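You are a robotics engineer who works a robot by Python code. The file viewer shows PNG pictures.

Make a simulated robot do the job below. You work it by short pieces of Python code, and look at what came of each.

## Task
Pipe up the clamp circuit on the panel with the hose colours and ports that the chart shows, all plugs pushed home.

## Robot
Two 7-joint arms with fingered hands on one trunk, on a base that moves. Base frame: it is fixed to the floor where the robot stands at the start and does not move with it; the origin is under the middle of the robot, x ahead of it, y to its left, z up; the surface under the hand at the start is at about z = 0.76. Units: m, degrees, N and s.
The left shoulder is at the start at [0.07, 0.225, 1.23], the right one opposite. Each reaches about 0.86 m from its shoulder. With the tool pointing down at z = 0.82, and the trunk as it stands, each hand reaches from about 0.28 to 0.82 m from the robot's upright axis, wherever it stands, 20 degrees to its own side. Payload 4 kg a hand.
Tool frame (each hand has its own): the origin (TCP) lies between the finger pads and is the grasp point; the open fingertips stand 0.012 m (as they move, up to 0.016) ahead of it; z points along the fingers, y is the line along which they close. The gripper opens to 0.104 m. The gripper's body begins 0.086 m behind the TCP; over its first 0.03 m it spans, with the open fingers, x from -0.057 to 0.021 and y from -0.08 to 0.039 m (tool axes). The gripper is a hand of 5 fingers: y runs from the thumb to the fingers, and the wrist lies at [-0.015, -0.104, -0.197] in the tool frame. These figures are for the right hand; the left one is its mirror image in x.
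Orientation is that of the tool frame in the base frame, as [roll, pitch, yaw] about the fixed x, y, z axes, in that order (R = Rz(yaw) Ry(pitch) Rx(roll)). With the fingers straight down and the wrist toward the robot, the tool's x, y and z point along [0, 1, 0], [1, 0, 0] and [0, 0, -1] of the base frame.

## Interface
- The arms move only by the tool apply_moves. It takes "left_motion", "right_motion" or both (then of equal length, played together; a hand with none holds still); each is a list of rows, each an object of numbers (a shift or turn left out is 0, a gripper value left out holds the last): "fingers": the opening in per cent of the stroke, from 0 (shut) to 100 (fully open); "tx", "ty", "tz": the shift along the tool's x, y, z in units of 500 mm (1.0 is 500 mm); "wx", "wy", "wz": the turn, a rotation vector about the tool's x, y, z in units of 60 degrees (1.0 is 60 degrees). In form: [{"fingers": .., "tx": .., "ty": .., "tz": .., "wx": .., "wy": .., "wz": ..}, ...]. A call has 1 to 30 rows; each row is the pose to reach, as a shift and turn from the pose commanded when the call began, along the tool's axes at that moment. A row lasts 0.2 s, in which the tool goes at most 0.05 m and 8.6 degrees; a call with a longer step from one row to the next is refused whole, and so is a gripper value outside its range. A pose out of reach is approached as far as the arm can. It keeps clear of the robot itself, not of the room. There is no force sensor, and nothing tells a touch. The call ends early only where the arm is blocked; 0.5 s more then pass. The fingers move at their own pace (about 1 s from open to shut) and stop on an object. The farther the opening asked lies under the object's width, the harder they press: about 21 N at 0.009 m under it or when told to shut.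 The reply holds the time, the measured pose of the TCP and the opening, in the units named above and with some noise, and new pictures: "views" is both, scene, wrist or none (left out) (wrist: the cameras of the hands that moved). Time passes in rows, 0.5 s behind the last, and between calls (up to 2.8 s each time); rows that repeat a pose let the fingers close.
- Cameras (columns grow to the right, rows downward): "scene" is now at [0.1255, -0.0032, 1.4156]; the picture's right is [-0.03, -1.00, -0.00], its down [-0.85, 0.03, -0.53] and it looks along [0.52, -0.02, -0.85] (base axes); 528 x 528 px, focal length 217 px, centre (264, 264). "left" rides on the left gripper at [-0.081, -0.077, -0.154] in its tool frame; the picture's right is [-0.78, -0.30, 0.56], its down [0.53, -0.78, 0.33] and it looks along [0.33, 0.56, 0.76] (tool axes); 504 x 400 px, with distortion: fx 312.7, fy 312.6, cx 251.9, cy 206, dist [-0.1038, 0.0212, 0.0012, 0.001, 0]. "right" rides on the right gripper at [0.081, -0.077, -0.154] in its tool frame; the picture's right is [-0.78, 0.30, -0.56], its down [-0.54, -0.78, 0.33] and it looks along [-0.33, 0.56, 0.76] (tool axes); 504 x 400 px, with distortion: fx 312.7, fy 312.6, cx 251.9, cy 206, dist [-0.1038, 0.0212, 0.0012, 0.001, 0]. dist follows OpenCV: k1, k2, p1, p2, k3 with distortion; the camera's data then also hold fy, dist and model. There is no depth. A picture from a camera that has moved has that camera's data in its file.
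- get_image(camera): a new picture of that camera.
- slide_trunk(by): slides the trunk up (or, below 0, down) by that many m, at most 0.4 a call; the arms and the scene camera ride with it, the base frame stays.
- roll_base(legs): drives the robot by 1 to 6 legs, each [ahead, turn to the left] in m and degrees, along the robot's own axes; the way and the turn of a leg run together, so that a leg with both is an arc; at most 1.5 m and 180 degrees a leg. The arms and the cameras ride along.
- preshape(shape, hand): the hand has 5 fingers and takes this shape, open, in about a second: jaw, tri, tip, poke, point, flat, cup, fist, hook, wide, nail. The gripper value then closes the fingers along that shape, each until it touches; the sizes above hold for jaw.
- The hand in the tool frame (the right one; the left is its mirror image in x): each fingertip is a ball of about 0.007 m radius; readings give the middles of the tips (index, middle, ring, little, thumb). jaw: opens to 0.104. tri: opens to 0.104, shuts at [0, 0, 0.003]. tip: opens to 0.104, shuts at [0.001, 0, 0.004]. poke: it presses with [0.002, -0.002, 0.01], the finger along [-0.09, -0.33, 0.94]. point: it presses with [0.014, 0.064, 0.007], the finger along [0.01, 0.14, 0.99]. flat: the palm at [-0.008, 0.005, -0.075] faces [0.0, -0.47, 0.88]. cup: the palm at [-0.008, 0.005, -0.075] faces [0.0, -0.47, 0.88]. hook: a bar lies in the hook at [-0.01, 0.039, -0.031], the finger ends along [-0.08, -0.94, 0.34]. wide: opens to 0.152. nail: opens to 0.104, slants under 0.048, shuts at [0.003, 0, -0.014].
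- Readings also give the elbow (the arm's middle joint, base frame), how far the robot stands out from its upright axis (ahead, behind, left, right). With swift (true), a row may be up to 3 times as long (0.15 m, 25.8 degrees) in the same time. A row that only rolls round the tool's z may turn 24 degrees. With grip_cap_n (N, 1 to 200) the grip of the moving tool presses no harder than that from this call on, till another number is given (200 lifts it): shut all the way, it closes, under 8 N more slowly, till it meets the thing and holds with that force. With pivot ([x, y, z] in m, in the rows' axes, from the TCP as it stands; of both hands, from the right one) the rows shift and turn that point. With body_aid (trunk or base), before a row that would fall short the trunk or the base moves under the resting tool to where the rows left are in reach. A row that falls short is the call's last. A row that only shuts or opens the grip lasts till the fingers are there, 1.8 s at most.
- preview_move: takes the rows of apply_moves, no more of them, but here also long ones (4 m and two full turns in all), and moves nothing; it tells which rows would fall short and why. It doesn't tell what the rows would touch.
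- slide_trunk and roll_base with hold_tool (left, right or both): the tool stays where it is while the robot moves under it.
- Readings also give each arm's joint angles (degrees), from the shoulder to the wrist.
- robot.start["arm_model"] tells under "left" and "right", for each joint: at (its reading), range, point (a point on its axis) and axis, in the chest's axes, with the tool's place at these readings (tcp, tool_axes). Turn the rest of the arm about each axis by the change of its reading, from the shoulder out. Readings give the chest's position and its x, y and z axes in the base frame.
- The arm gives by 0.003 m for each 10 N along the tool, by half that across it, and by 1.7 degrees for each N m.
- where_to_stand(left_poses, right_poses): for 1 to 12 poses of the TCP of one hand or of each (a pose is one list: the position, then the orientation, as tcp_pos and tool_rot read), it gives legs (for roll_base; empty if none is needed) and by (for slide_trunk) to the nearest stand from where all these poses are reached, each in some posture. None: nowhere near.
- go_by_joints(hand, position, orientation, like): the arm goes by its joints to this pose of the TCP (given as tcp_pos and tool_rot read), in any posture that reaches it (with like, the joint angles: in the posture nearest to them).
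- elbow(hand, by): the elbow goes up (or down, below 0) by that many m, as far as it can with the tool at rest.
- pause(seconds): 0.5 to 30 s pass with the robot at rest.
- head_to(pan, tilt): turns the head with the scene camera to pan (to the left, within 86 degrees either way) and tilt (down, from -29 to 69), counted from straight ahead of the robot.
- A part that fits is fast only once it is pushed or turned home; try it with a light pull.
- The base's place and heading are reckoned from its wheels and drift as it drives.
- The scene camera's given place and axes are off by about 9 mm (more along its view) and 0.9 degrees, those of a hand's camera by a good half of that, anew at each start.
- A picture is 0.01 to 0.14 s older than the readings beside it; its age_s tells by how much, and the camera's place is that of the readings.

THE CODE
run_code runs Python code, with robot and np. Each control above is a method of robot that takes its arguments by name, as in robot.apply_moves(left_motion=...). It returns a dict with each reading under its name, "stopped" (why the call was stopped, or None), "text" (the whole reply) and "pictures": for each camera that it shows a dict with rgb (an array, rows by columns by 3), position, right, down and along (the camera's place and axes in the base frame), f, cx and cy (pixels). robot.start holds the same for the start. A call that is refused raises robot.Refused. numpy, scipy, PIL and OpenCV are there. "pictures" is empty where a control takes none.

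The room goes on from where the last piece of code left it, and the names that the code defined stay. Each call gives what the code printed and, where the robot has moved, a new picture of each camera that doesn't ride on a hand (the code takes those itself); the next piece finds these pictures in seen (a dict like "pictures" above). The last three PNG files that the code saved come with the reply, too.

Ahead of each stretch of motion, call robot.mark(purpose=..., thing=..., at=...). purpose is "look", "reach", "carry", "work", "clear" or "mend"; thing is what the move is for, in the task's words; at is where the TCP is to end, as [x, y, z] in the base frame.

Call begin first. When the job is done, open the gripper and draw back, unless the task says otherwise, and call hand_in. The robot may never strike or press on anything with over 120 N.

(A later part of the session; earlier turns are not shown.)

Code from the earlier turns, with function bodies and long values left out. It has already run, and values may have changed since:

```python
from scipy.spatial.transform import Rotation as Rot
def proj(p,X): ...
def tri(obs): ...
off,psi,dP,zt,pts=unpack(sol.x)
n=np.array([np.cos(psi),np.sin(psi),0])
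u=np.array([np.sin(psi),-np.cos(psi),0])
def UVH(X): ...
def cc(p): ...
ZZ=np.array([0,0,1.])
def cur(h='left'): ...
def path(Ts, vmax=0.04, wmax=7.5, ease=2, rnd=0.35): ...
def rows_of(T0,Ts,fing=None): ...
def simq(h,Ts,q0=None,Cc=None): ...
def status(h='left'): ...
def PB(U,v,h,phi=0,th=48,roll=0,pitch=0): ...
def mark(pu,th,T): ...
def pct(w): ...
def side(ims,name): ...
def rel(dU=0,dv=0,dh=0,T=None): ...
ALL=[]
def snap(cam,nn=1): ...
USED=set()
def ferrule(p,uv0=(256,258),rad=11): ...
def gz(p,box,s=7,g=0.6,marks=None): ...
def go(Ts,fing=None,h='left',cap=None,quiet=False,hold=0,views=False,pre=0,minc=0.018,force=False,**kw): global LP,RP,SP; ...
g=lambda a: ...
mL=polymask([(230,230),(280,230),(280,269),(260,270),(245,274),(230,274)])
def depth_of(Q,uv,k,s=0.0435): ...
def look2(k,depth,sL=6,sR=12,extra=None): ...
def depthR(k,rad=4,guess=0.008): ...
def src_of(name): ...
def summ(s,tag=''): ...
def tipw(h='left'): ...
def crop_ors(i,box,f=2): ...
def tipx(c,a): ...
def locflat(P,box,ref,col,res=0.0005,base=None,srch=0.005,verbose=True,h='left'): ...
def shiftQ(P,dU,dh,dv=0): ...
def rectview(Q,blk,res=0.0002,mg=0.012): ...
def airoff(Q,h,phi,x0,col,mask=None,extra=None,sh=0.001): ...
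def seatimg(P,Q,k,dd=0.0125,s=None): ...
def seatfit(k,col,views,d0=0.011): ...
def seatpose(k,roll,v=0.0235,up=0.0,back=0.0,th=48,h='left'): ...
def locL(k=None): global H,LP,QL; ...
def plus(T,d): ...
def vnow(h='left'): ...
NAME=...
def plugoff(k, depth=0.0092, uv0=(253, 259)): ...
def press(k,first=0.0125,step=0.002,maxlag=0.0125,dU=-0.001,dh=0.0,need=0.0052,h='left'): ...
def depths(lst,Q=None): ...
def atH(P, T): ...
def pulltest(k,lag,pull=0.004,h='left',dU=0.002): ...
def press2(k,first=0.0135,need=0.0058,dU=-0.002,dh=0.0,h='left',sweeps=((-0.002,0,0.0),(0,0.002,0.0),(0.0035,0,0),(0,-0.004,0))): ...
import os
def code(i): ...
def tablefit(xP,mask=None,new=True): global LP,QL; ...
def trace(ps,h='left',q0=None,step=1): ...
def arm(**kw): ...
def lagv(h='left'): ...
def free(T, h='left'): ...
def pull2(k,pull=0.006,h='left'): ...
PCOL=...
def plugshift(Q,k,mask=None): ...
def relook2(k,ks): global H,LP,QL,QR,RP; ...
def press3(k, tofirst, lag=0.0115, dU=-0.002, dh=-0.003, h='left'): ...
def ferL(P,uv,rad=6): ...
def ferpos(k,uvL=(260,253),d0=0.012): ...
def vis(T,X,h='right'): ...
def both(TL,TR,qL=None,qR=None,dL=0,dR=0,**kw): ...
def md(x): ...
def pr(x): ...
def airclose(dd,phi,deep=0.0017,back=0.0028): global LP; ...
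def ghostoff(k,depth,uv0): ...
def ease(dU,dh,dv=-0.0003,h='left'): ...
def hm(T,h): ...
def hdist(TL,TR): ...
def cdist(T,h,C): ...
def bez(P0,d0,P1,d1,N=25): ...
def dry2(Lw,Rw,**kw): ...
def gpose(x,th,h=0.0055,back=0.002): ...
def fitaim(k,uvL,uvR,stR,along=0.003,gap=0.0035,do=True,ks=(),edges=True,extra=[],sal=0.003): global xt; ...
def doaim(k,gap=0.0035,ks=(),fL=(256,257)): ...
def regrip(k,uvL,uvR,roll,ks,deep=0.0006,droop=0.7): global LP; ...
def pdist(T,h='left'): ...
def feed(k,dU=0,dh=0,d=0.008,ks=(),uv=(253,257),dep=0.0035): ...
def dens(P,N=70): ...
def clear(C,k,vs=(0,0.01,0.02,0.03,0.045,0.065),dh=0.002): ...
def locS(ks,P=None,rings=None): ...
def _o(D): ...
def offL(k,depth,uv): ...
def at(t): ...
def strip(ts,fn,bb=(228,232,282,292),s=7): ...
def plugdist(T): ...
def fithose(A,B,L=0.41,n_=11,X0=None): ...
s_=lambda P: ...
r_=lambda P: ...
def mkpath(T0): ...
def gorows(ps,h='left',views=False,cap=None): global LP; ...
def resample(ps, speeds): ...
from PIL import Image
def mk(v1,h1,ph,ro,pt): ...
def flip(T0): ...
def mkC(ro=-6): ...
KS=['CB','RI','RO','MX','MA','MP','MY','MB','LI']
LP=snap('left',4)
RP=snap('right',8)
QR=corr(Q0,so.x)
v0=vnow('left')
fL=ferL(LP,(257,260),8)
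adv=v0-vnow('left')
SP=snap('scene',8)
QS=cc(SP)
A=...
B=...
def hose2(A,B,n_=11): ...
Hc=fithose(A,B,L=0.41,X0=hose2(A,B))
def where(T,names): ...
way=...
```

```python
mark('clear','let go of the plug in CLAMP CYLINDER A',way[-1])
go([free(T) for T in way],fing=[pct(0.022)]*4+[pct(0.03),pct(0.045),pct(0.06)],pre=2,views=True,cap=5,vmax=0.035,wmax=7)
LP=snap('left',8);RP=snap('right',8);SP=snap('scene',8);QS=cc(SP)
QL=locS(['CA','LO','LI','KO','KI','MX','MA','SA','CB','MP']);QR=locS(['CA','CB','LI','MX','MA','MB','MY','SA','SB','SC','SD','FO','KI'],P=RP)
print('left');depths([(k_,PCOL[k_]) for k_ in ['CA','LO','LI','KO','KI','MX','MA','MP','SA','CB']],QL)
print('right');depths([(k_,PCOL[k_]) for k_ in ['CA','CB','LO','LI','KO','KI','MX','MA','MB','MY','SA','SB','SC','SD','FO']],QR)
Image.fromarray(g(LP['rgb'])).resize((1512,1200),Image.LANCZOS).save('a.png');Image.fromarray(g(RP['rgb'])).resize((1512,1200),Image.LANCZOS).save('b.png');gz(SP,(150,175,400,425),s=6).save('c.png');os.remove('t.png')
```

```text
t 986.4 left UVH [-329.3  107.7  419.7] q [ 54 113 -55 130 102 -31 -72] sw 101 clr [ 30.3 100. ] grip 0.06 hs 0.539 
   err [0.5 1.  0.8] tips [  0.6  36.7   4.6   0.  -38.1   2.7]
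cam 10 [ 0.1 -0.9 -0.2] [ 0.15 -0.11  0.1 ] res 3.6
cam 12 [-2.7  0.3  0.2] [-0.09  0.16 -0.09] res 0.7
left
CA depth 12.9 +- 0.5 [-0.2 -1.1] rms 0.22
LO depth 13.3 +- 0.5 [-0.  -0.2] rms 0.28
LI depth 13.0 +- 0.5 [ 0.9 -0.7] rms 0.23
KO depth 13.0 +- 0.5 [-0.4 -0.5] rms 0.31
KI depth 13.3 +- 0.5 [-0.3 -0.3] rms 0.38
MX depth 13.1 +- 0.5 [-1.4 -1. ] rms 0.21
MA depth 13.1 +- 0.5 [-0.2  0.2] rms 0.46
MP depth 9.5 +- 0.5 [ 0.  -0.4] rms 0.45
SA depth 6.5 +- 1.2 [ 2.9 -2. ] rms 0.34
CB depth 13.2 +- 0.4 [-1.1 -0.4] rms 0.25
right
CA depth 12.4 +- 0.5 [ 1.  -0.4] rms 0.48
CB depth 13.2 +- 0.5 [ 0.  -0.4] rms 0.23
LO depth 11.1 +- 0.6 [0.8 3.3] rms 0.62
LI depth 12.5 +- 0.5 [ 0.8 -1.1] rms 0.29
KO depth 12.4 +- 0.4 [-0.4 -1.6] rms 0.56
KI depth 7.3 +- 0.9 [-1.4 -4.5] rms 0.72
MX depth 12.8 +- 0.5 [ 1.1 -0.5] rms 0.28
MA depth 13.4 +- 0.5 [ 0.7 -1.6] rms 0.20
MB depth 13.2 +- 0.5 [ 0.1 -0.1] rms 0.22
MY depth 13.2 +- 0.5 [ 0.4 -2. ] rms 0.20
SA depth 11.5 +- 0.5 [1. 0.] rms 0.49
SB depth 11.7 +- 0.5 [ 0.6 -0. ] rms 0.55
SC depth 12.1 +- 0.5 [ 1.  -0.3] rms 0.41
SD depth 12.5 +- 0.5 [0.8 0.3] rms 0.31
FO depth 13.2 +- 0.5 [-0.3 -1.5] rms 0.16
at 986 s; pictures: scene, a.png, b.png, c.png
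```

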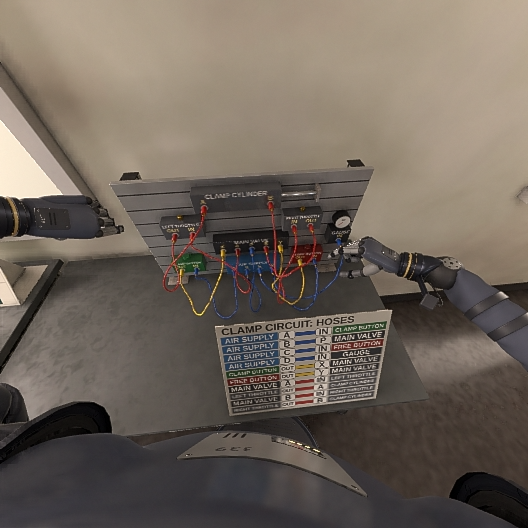

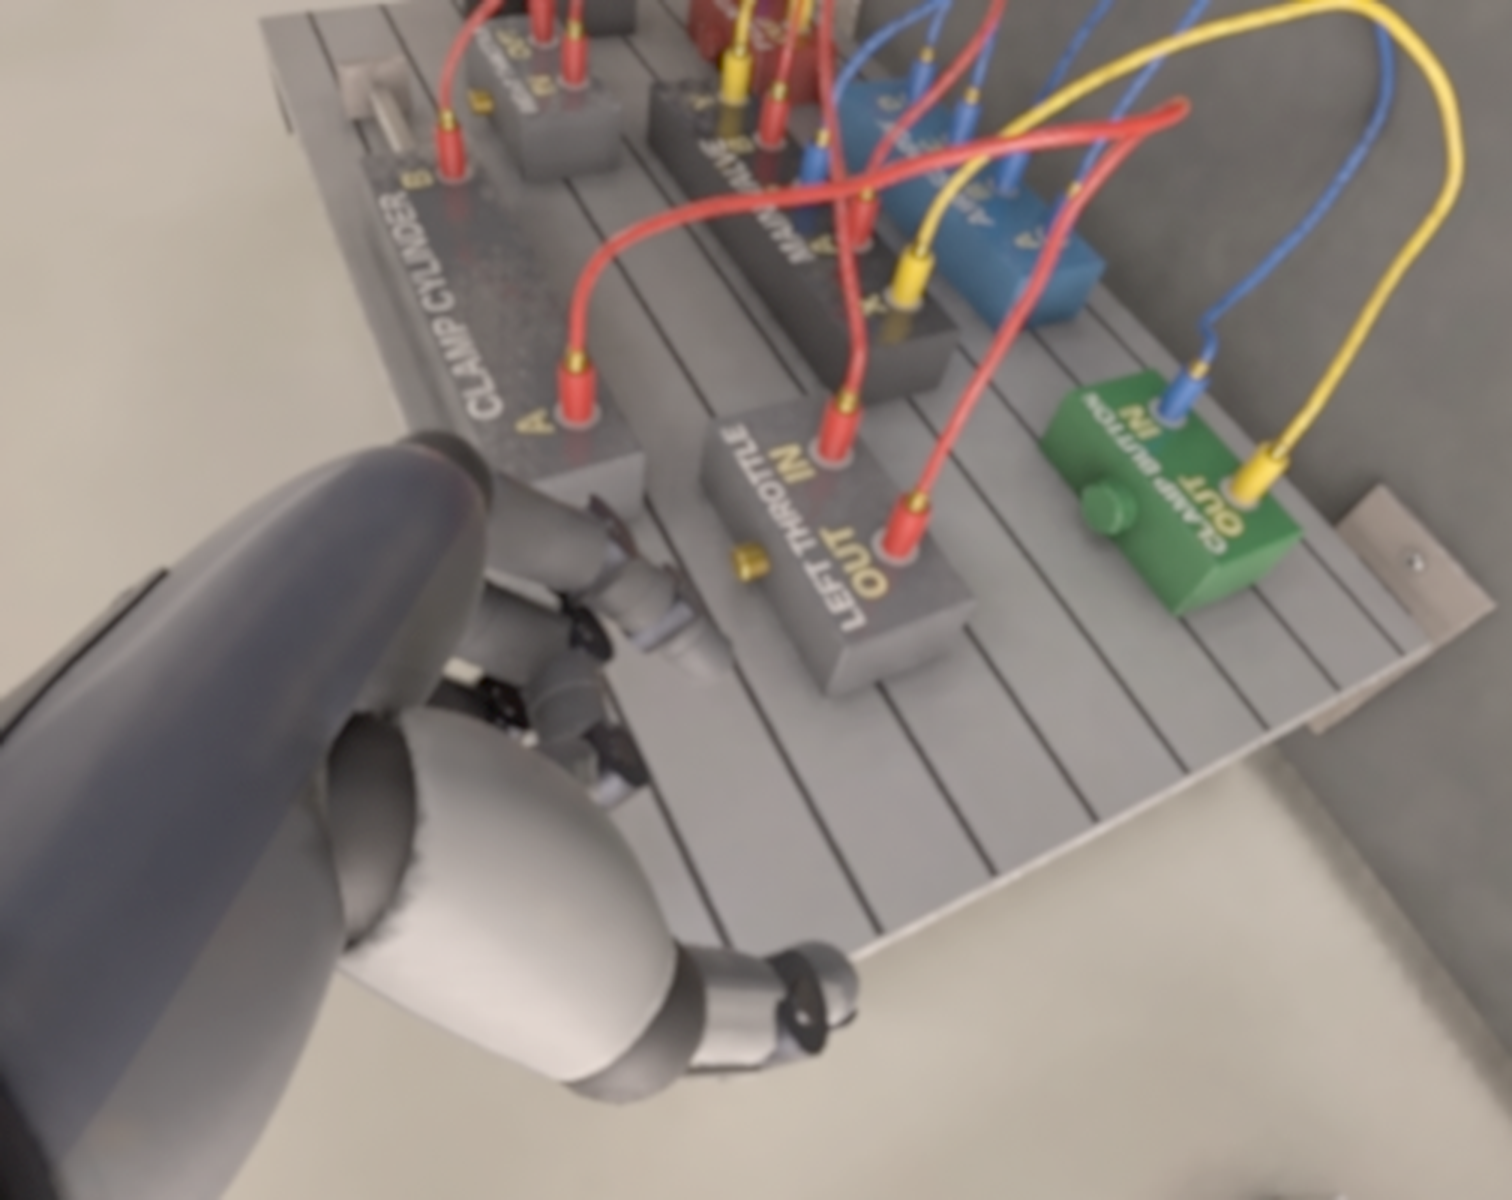

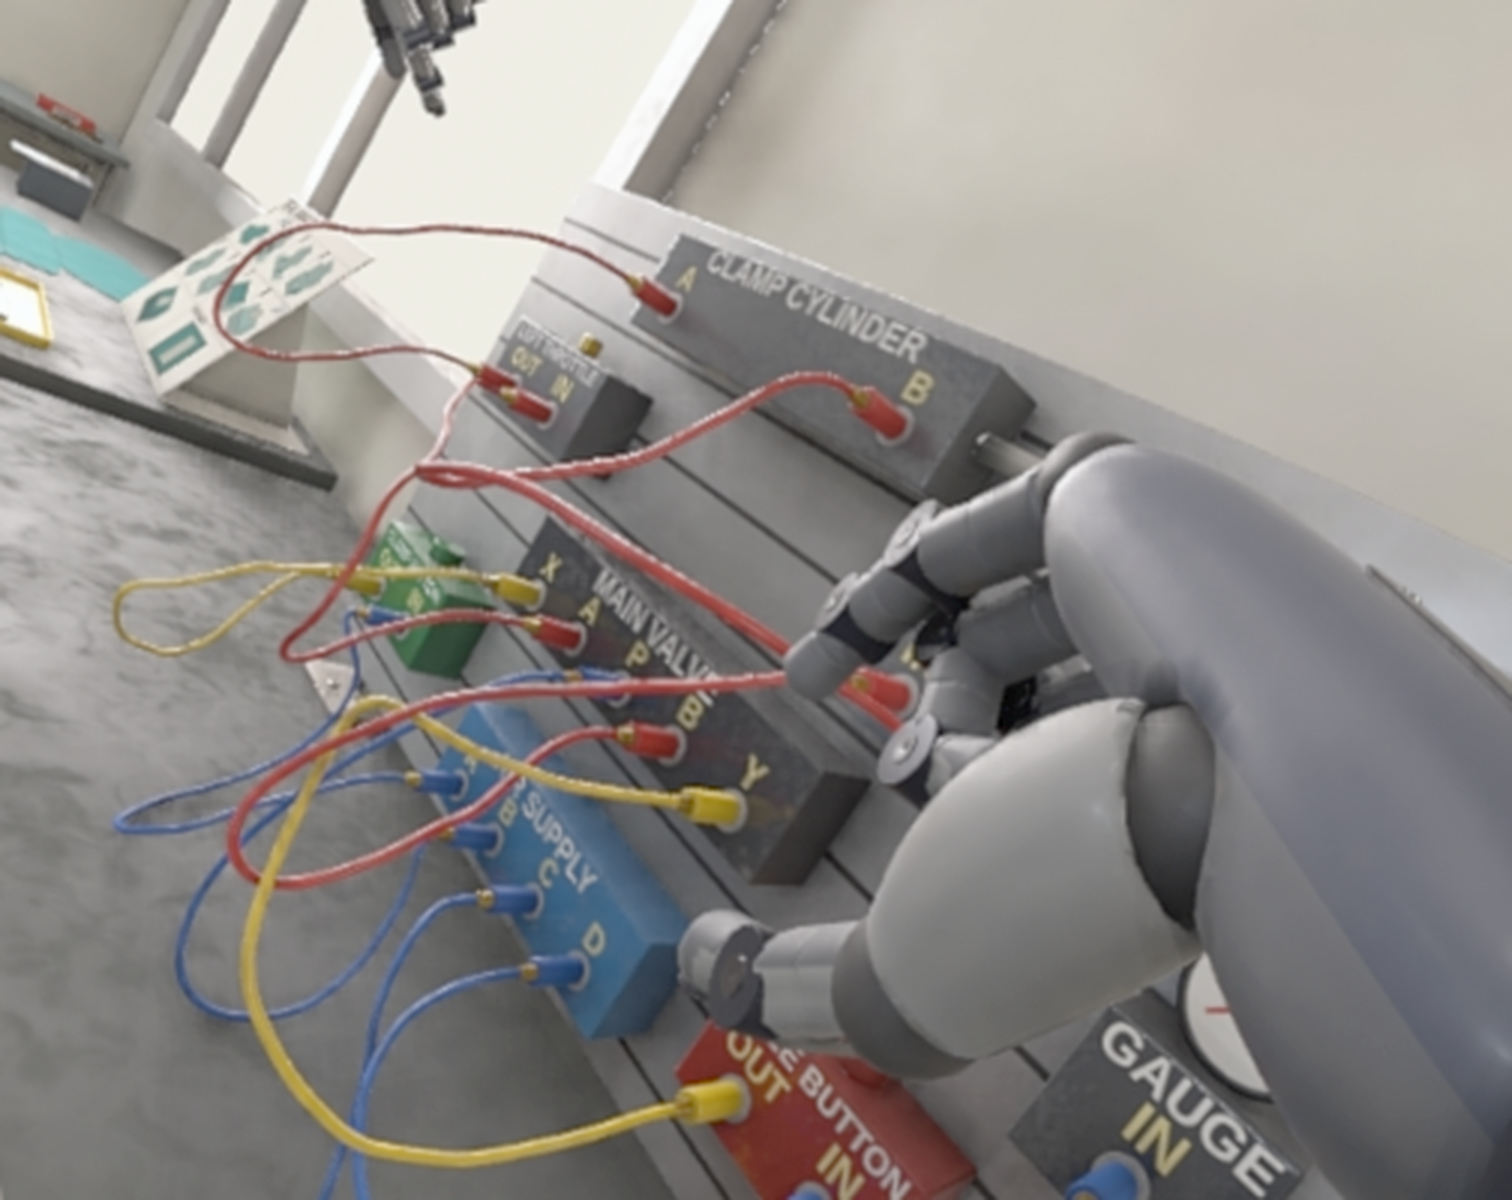

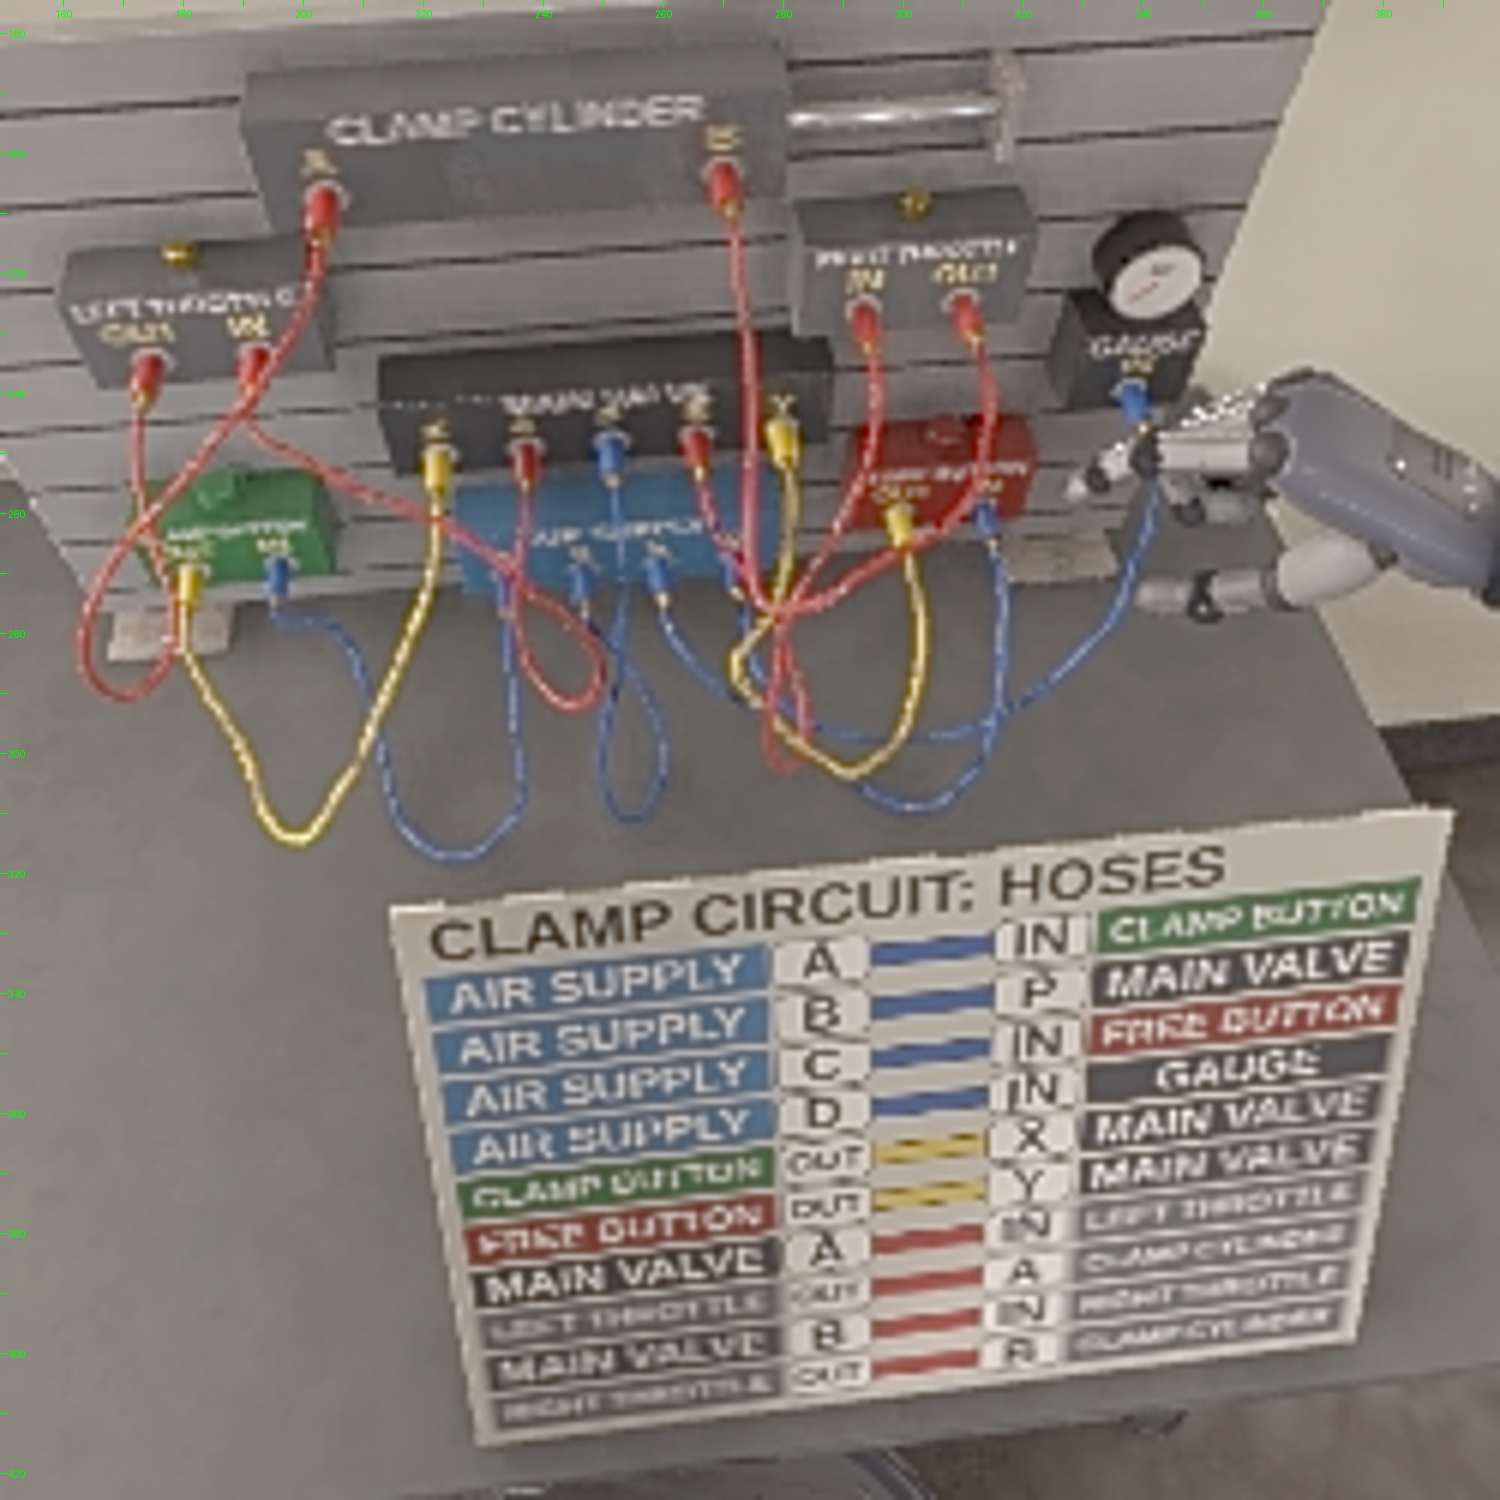

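```python
import io,contextlib
P20=['SA','SB','SC','SD','KI','KO','FI','FO','G','MX','MA','MP','MB','MY','LI','LO','RI','RO','CA','CB']
def lastpic(cam,t): return [p for p in ALL if p.get('cam')==cam and abs(p.get('t',0)-t)<0.25][-1]
tab={k_:[] for k_ in P20}
for t_,ks in ((927.4,['MX','MB','MY','SA','SB','RI','SC']),(936.9,['MX','MB','MP','SA','RI','RO']),(958.5,['MX','MA','KI','KO','MP','CB','SA']),(976.1,['CB','RI','RO','MX','MA','MP','MY','MB','LI']),(982.6,['CB','RI','RO','MX','MA','MP','MY','MB','LI'])):
    try: P_=lastpic('left',t_)
    except IndexError: P_=[p for p in ALL if p.get('cam')=='left' and 981.5<p.get('t',0)<984][-1]
    with contextlib.redirect_stdout(io.StringIO()): Q_=locS(ks,P=P_)
    for k_ in P20:
        if k_ in ('CA','LO') or (k_=='MA' and t_<930): continue
        uv=proj(Q_,pts[k_]-n*0.014)
        if not(15<uv[0]<490 and 12<uv[1]<388): continue
        try:
            x,sd,rms,_=seatfit(k_,PCOL[k_],[(Q_,None,None)])
            if rms<0.42 and 0<sd[0]<0.0008: tab[k_].append(round(x[0]*1000,1))
        except Exception: pass
for k_ in P20: print(k_,PCOL[k_],tab[k_])
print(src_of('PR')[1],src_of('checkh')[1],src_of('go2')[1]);status('right')
TR=cur('right');print(np.round(TR[:3,:3].T@np.array([u,-n,ZZ]).T,2))
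```

```text
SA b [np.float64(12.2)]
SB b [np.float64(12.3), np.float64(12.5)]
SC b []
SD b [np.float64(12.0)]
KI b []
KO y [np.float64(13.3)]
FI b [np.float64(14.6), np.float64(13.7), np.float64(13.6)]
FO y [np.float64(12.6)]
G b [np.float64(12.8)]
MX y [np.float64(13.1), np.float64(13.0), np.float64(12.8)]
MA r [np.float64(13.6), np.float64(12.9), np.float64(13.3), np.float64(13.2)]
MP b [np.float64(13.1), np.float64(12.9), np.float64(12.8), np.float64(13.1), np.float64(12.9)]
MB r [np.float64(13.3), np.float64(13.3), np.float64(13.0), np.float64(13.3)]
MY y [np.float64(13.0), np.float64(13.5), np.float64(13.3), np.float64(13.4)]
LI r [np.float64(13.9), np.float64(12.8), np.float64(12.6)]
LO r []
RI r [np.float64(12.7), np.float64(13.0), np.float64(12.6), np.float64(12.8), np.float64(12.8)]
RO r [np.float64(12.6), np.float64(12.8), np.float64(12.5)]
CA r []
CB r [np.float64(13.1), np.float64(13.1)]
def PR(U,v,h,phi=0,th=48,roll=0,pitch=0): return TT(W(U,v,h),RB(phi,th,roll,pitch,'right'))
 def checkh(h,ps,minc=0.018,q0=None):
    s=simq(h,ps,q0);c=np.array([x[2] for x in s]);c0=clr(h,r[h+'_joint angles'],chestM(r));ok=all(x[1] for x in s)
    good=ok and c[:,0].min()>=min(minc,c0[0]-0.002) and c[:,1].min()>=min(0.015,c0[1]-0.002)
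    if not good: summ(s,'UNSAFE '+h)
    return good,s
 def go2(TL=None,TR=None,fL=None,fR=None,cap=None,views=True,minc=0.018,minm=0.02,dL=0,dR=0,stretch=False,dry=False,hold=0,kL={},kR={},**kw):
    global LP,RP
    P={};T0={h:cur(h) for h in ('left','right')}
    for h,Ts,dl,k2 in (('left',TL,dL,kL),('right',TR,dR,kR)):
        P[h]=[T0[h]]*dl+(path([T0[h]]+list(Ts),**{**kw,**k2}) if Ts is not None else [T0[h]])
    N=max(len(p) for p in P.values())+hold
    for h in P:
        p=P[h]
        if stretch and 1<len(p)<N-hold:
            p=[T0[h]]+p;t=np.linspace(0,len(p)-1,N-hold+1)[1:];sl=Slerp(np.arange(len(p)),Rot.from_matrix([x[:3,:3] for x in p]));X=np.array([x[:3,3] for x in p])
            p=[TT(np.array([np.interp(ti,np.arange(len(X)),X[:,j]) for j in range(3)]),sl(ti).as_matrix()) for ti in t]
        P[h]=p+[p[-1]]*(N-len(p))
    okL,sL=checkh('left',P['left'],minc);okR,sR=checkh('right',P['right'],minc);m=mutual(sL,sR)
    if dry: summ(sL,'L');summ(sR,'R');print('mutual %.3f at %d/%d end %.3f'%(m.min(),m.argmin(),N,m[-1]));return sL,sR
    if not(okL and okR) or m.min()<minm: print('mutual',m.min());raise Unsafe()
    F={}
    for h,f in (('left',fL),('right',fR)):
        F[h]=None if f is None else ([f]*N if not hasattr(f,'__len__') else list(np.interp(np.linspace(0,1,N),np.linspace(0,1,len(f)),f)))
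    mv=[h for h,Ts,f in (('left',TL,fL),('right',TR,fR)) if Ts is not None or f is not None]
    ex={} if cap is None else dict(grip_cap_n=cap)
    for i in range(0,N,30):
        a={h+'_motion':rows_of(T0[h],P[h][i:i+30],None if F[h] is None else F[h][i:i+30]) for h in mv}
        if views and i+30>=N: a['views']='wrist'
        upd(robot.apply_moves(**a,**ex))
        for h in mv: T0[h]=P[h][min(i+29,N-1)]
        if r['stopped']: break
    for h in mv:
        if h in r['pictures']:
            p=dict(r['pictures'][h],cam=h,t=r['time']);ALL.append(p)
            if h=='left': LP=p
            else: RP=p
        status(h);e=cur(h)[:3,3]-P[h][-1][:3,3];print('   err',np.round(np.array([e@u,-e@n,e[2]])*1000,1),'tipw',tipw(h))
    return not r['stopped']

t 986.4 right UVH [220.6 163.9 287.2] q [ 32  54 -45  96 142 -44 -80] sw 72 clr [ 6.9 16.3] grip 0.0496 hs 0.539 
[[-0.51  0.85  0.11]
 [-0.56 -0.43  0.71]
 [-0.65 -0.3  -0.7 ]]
at 986 s; pictures: none, as the robot has not moved
```

```python
RP=snap('right',10)
with contextlib.redirect_stdout(io.StringIO()): QR=locS(['CA','CB','LI','MX','MA','MB','MY','SA','SC','SD','FO'],P=RP)
for k_ in ['SA','SB','SC','SD','MP','MB','MA','CB','CA','LI']:
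    try: print(k_,depthR(k_,rad=3.2,guess=0.0125))
    except Exception as e: print(k_,e)
side([seatimg(RP,QR,k_,0.0128) for k_ in ('SA','SB','SC')],'a.png')
def whereR(T,names):
    M=cur('right')@np.linalg.inv(T);Q=cc(RP)
    return {k_:np.round(proj(Q,M[:3,:3]@(pts[k_]-n*0.015)+M[:3,3])).astype(int).tolist() for k_ in names}
for d_,yaw in (((0.16,0.02,0.10),0),((0.17,0.0,0.11),-12),((0.15,0.03,0.13),-20)):
    Tf=rel(*d_,cur('right'));Tf[:3,:3]=Rot.from_rotvec(ZZ*np.radians(yaw)).as_matrix()@Tf[:3,:3]
    ps=path([cur('right'),Tf],vmax=0.035,wmax=7);s=simq('right',ps);summ(s);print(np.round(UVH(Tf[:3,3]),3),[pdist(T,'right')[1] for T in ps],whereR(Tf,['G','FI','FO','RI','RO','SD','SA','MP']))
    print(robot.preview_move(right_motion=rows_of(cur('right'),ps))['text'][:50])
```

```text
SA (array([136.9, 259. ]), (np.float64(14.1), np.float64(0.06)))
SB (array([146.7, 276.6]), (np.float64(11.8), np.float64(1.11)))
SC (array([161.2, 299.4]), (np.float64(15.6), np.float64(0.25)))
SD (array([175.6, 323.6]), (np.float64(15.5), np.float64(0.23)))
MP (array([190.6, 228.6]), (np.float64(15.6), np.float64(3.34)))
MB (array([208.3, 244.9]), (np.float64(15.5), np.float64(0.07)))
MA (array([177.1, 207.2]), (np.float64(15.7), np.float64(1.2)))
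CB (array([286. , 132.4]), (np.float64(15.6), np.float64(0.04)))
CA (array([212.5,  94.7]), (np.float64(18.8), np.float64(0.14)))
LI (array([168.5, 130.1]), (np.float64(12.8), np.float64(0.89)))
 n 8 ok True margin [ 98  78 103  48  12  47  92] clr [ 7.6 16.4] sw [72, 73, 73, 74, 74, 74, 73, 73] 73 q [ 40  66 -36  82 152 -68 -77] dqmax 4
[0.381 0.184 0.387] [134, 144, 161, 173, 187, 210, 226, 234] {'G': [225, 344], 'FI': [169, 355], 'FO': [155, 329], 'RI': [194, 229], 'RO': [211, 249], 'SD': [126, 300], 'SA': [104, 253], 'MP': [140, 227]}
every row is in reach
right fingertips at the last
 n 8 ok True margin [ 98  77 103  48  12  62  92] clr [ 7.6 16.4] sw [72, 73, 74, 75, 76, 76, 76, 76] 76 q [ 36  70 -34  88 152 -53 -74] dqmax 3
[0.391 0.164 0.397] [134, 144, 160, 168, 186, 192, 219, 227] {'G': [182, 330], 'FI': [124, 344], 'FO': [106, 319], 'RI': [141, 212], 'RO': [160, 233], 'SD': [71, 289], 'SA': [42, 240], 'MP': [80, 211]}
every row is in reach
right fingertips at the last
 n 8 ok False margin [ 85  65 103  39   2  72  92] clr [ 7.5 16.7] sw [72, 74, 76, 79, 81, 84, 86, 87] 87 q [ 19  82 -23 105 162 -35 -77] dqmax 4
[0.371 0.194 0.417] [136, 148, 168, 181, 198, 217, 220, 241] {'G': [182, 336], 'FI': [121, 350], 'FO': [101, 327], 'RI': [131, 222], 'RO': [154, 243], 'SD': [59, 298], 'SA': [20, 248], 'MP': [62, 219]}
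every row is in reach
right fingertips at the last
at 986 s; pictures: scene, a.png
```

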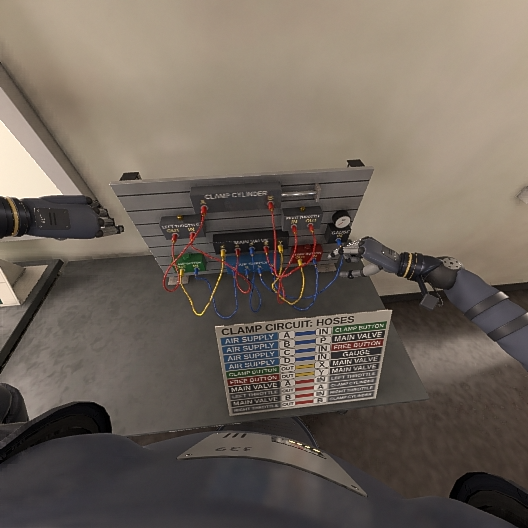

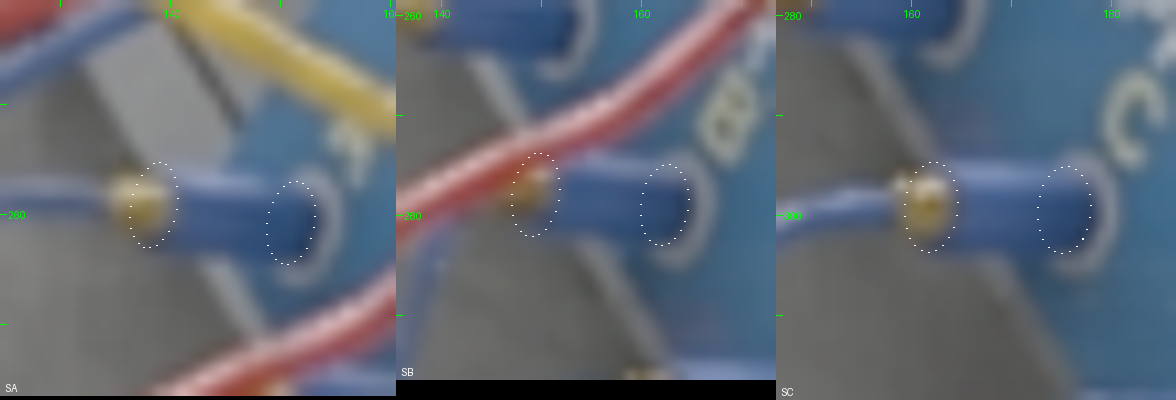

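```python
Tf=rel(0.17,0.005,0.11,cur('right'));Tf[:3,:3]=Rot.from_rotvec(ZZ*np.radians(-12)).as_matrix()@Tf[:3,:3]
mark('clear','draw the right hand back from the hoses',Tf)
go([Tf],h='right',fing=[pct(0.05),pct(0.06)],vmax=0.035,wmax=7)
RP=snap('right',10);SP=snap('scene',8);QS=cc(SP);QR=locS(['G','FI','FO','RI','RO','CB','MY','MB','SD'],P=RP)
depths([(k_,PCOL[k_]) for k_ in ['G','FI','FO','RI','RO','CB','MY','MB','SD','SC']],QR)
Image.fromarray(g(RP['rgb'])).resize((1512,1200),Image.LANCZOS).save('a.png')
P_=[p for p in ALL if p.get('cam')=='left' and 933<p.get('t',0)<935][-1];Q_=locS(['MX','MB','MY','SA','SB','RI','SC'],P=P_)
for k_ in ['SA','SB','SC','SD','MP','MB','RI']:
    fr=ferrule(P_,proj(Q_,pts[k_]+n*(0.0125-0.0435)),5);print(k_,fr[0].round(1),depth_of(Q_,fr[0],k_))
side([seatimg(P_,Q_,k_,0.0128) for k_ in ('SA','SB','SC','MB')],'b.png')
gz(SP,(150,175,400,425),s=5).save('c.png');os.remove('t.png')
```

```text
t 988.6 right UVH [390.5 168.1 396.5] q [ 30  67 -24  89 145 -55 -69] sw 70 clr [20.6 55. ] grip 0.0608 hs 0.538 
   err [-0.1 -0.7 -0.7] tips [  0.2  36.9   3.9   0.6 -37.6   3.3]
cam 9 [-0.1 -0.  -0.8] [ 0.03  0.04 -0.07] res 1.1
G depth 12.7 +- 0.5 [-0.1  0.6] rms 0.34
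FI depth 15.1 +- 0.4 [0.3 0.7] rms 0.25
FO depth 12.0 +- 0.6 [ 0.3 -3.2] rms 0.28
RI depth 12.7 +- 0.5 [0.6 1. ] rms 0.14
RO depth 13.5 +- 0.5 [-0.4 -0.5] rms 0.17
CB depth 13.0 +- 0.5 [0.9 0.4] rms 0.25
MY depth 13.1 +- 0.5 [ 0.1 -1.8] rms 0.18
MB depth 12.8 +- 0.5 [ 1.  -0.3] rms 0.18
SD depth 11.3 +- 0.5 [ 0.5 -0.3] rms 0.33
SC depth 11.3 +- 0.4 [ 0.5 -0.3] rms 0.42
cam 7 [-0.5 -1.  -0. ] [ 0.25  0.01 -0.04] res 0.3
SA [439.8 261.5] (np.float64(14.7), np.float64(0.55))
SB [401.6 203.5] (np.float64(15.3), np.float64(0.47))
SC [370.4 156.2] (np.float64(14.7), np.float64(0.38))
SD [344.9 118.5] (np.float64(14.1), np.float64(0.55))
MP [237.4 189.9] (np.float64(13.3), np.float64(2.27))
MB [224.4 140.8] (np.float64(13.1), np.float64(0.09))
RI [106.6  79.9] (np.float64(12.7), np.float64(0.69))
at 989 s; pictures: scene, a.png, b.png, c.png
```

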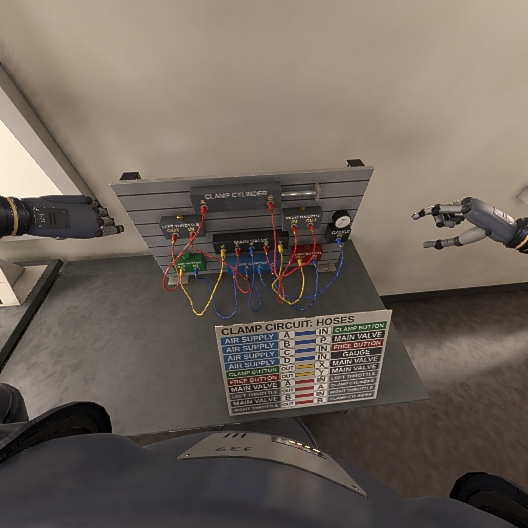

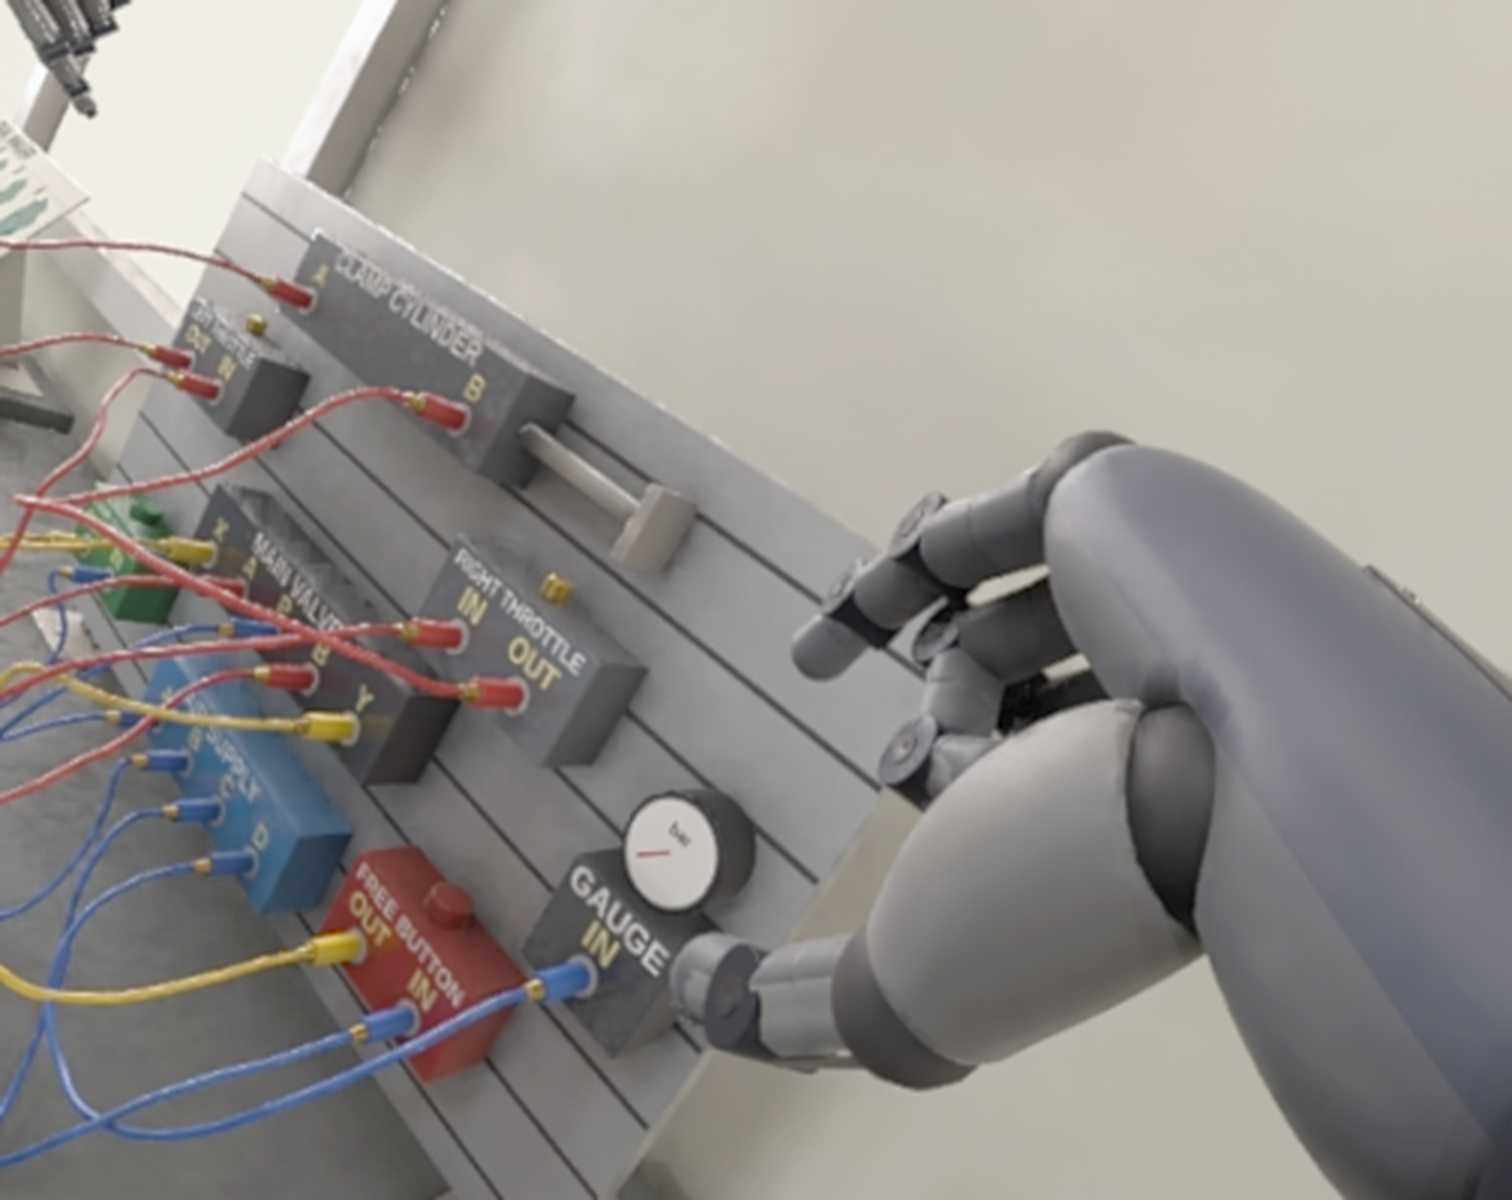

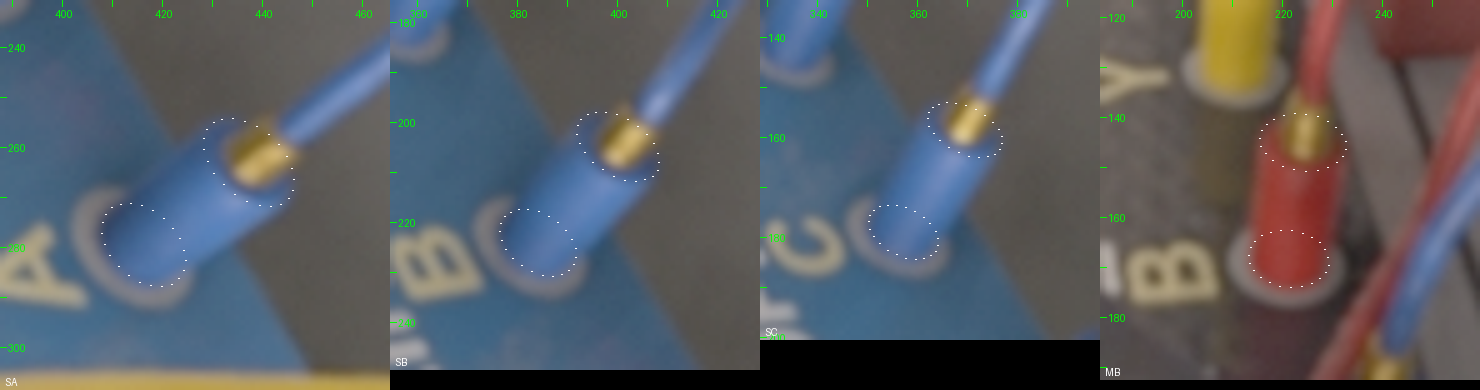

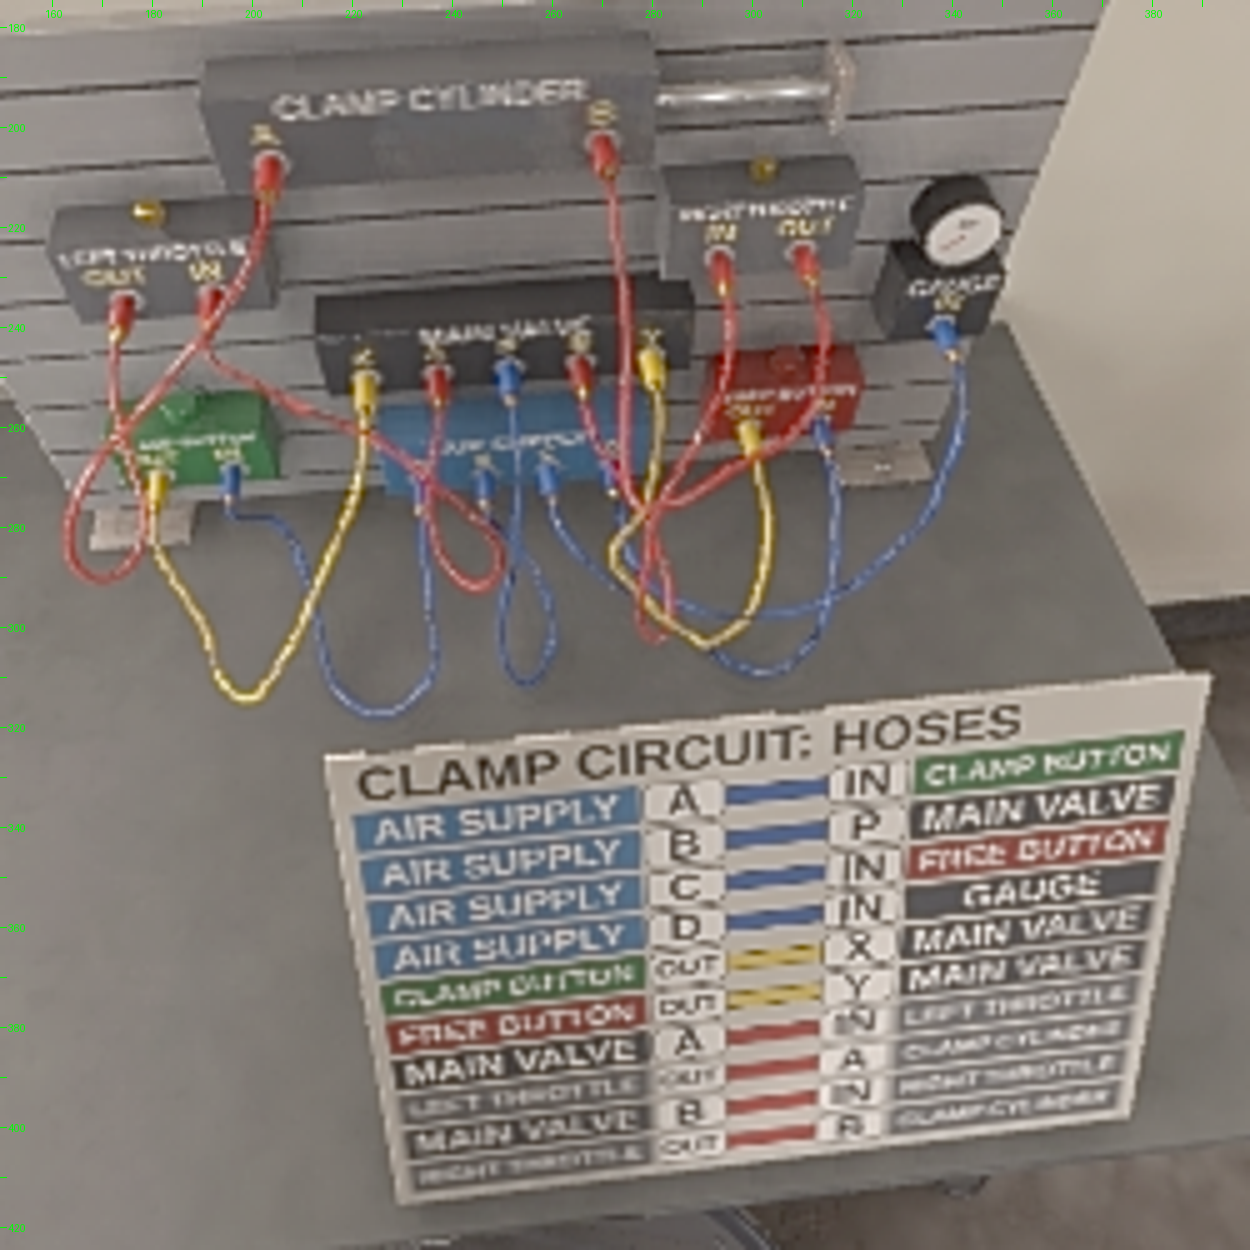

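Request:
hand_in()

```text
Handed in.
```

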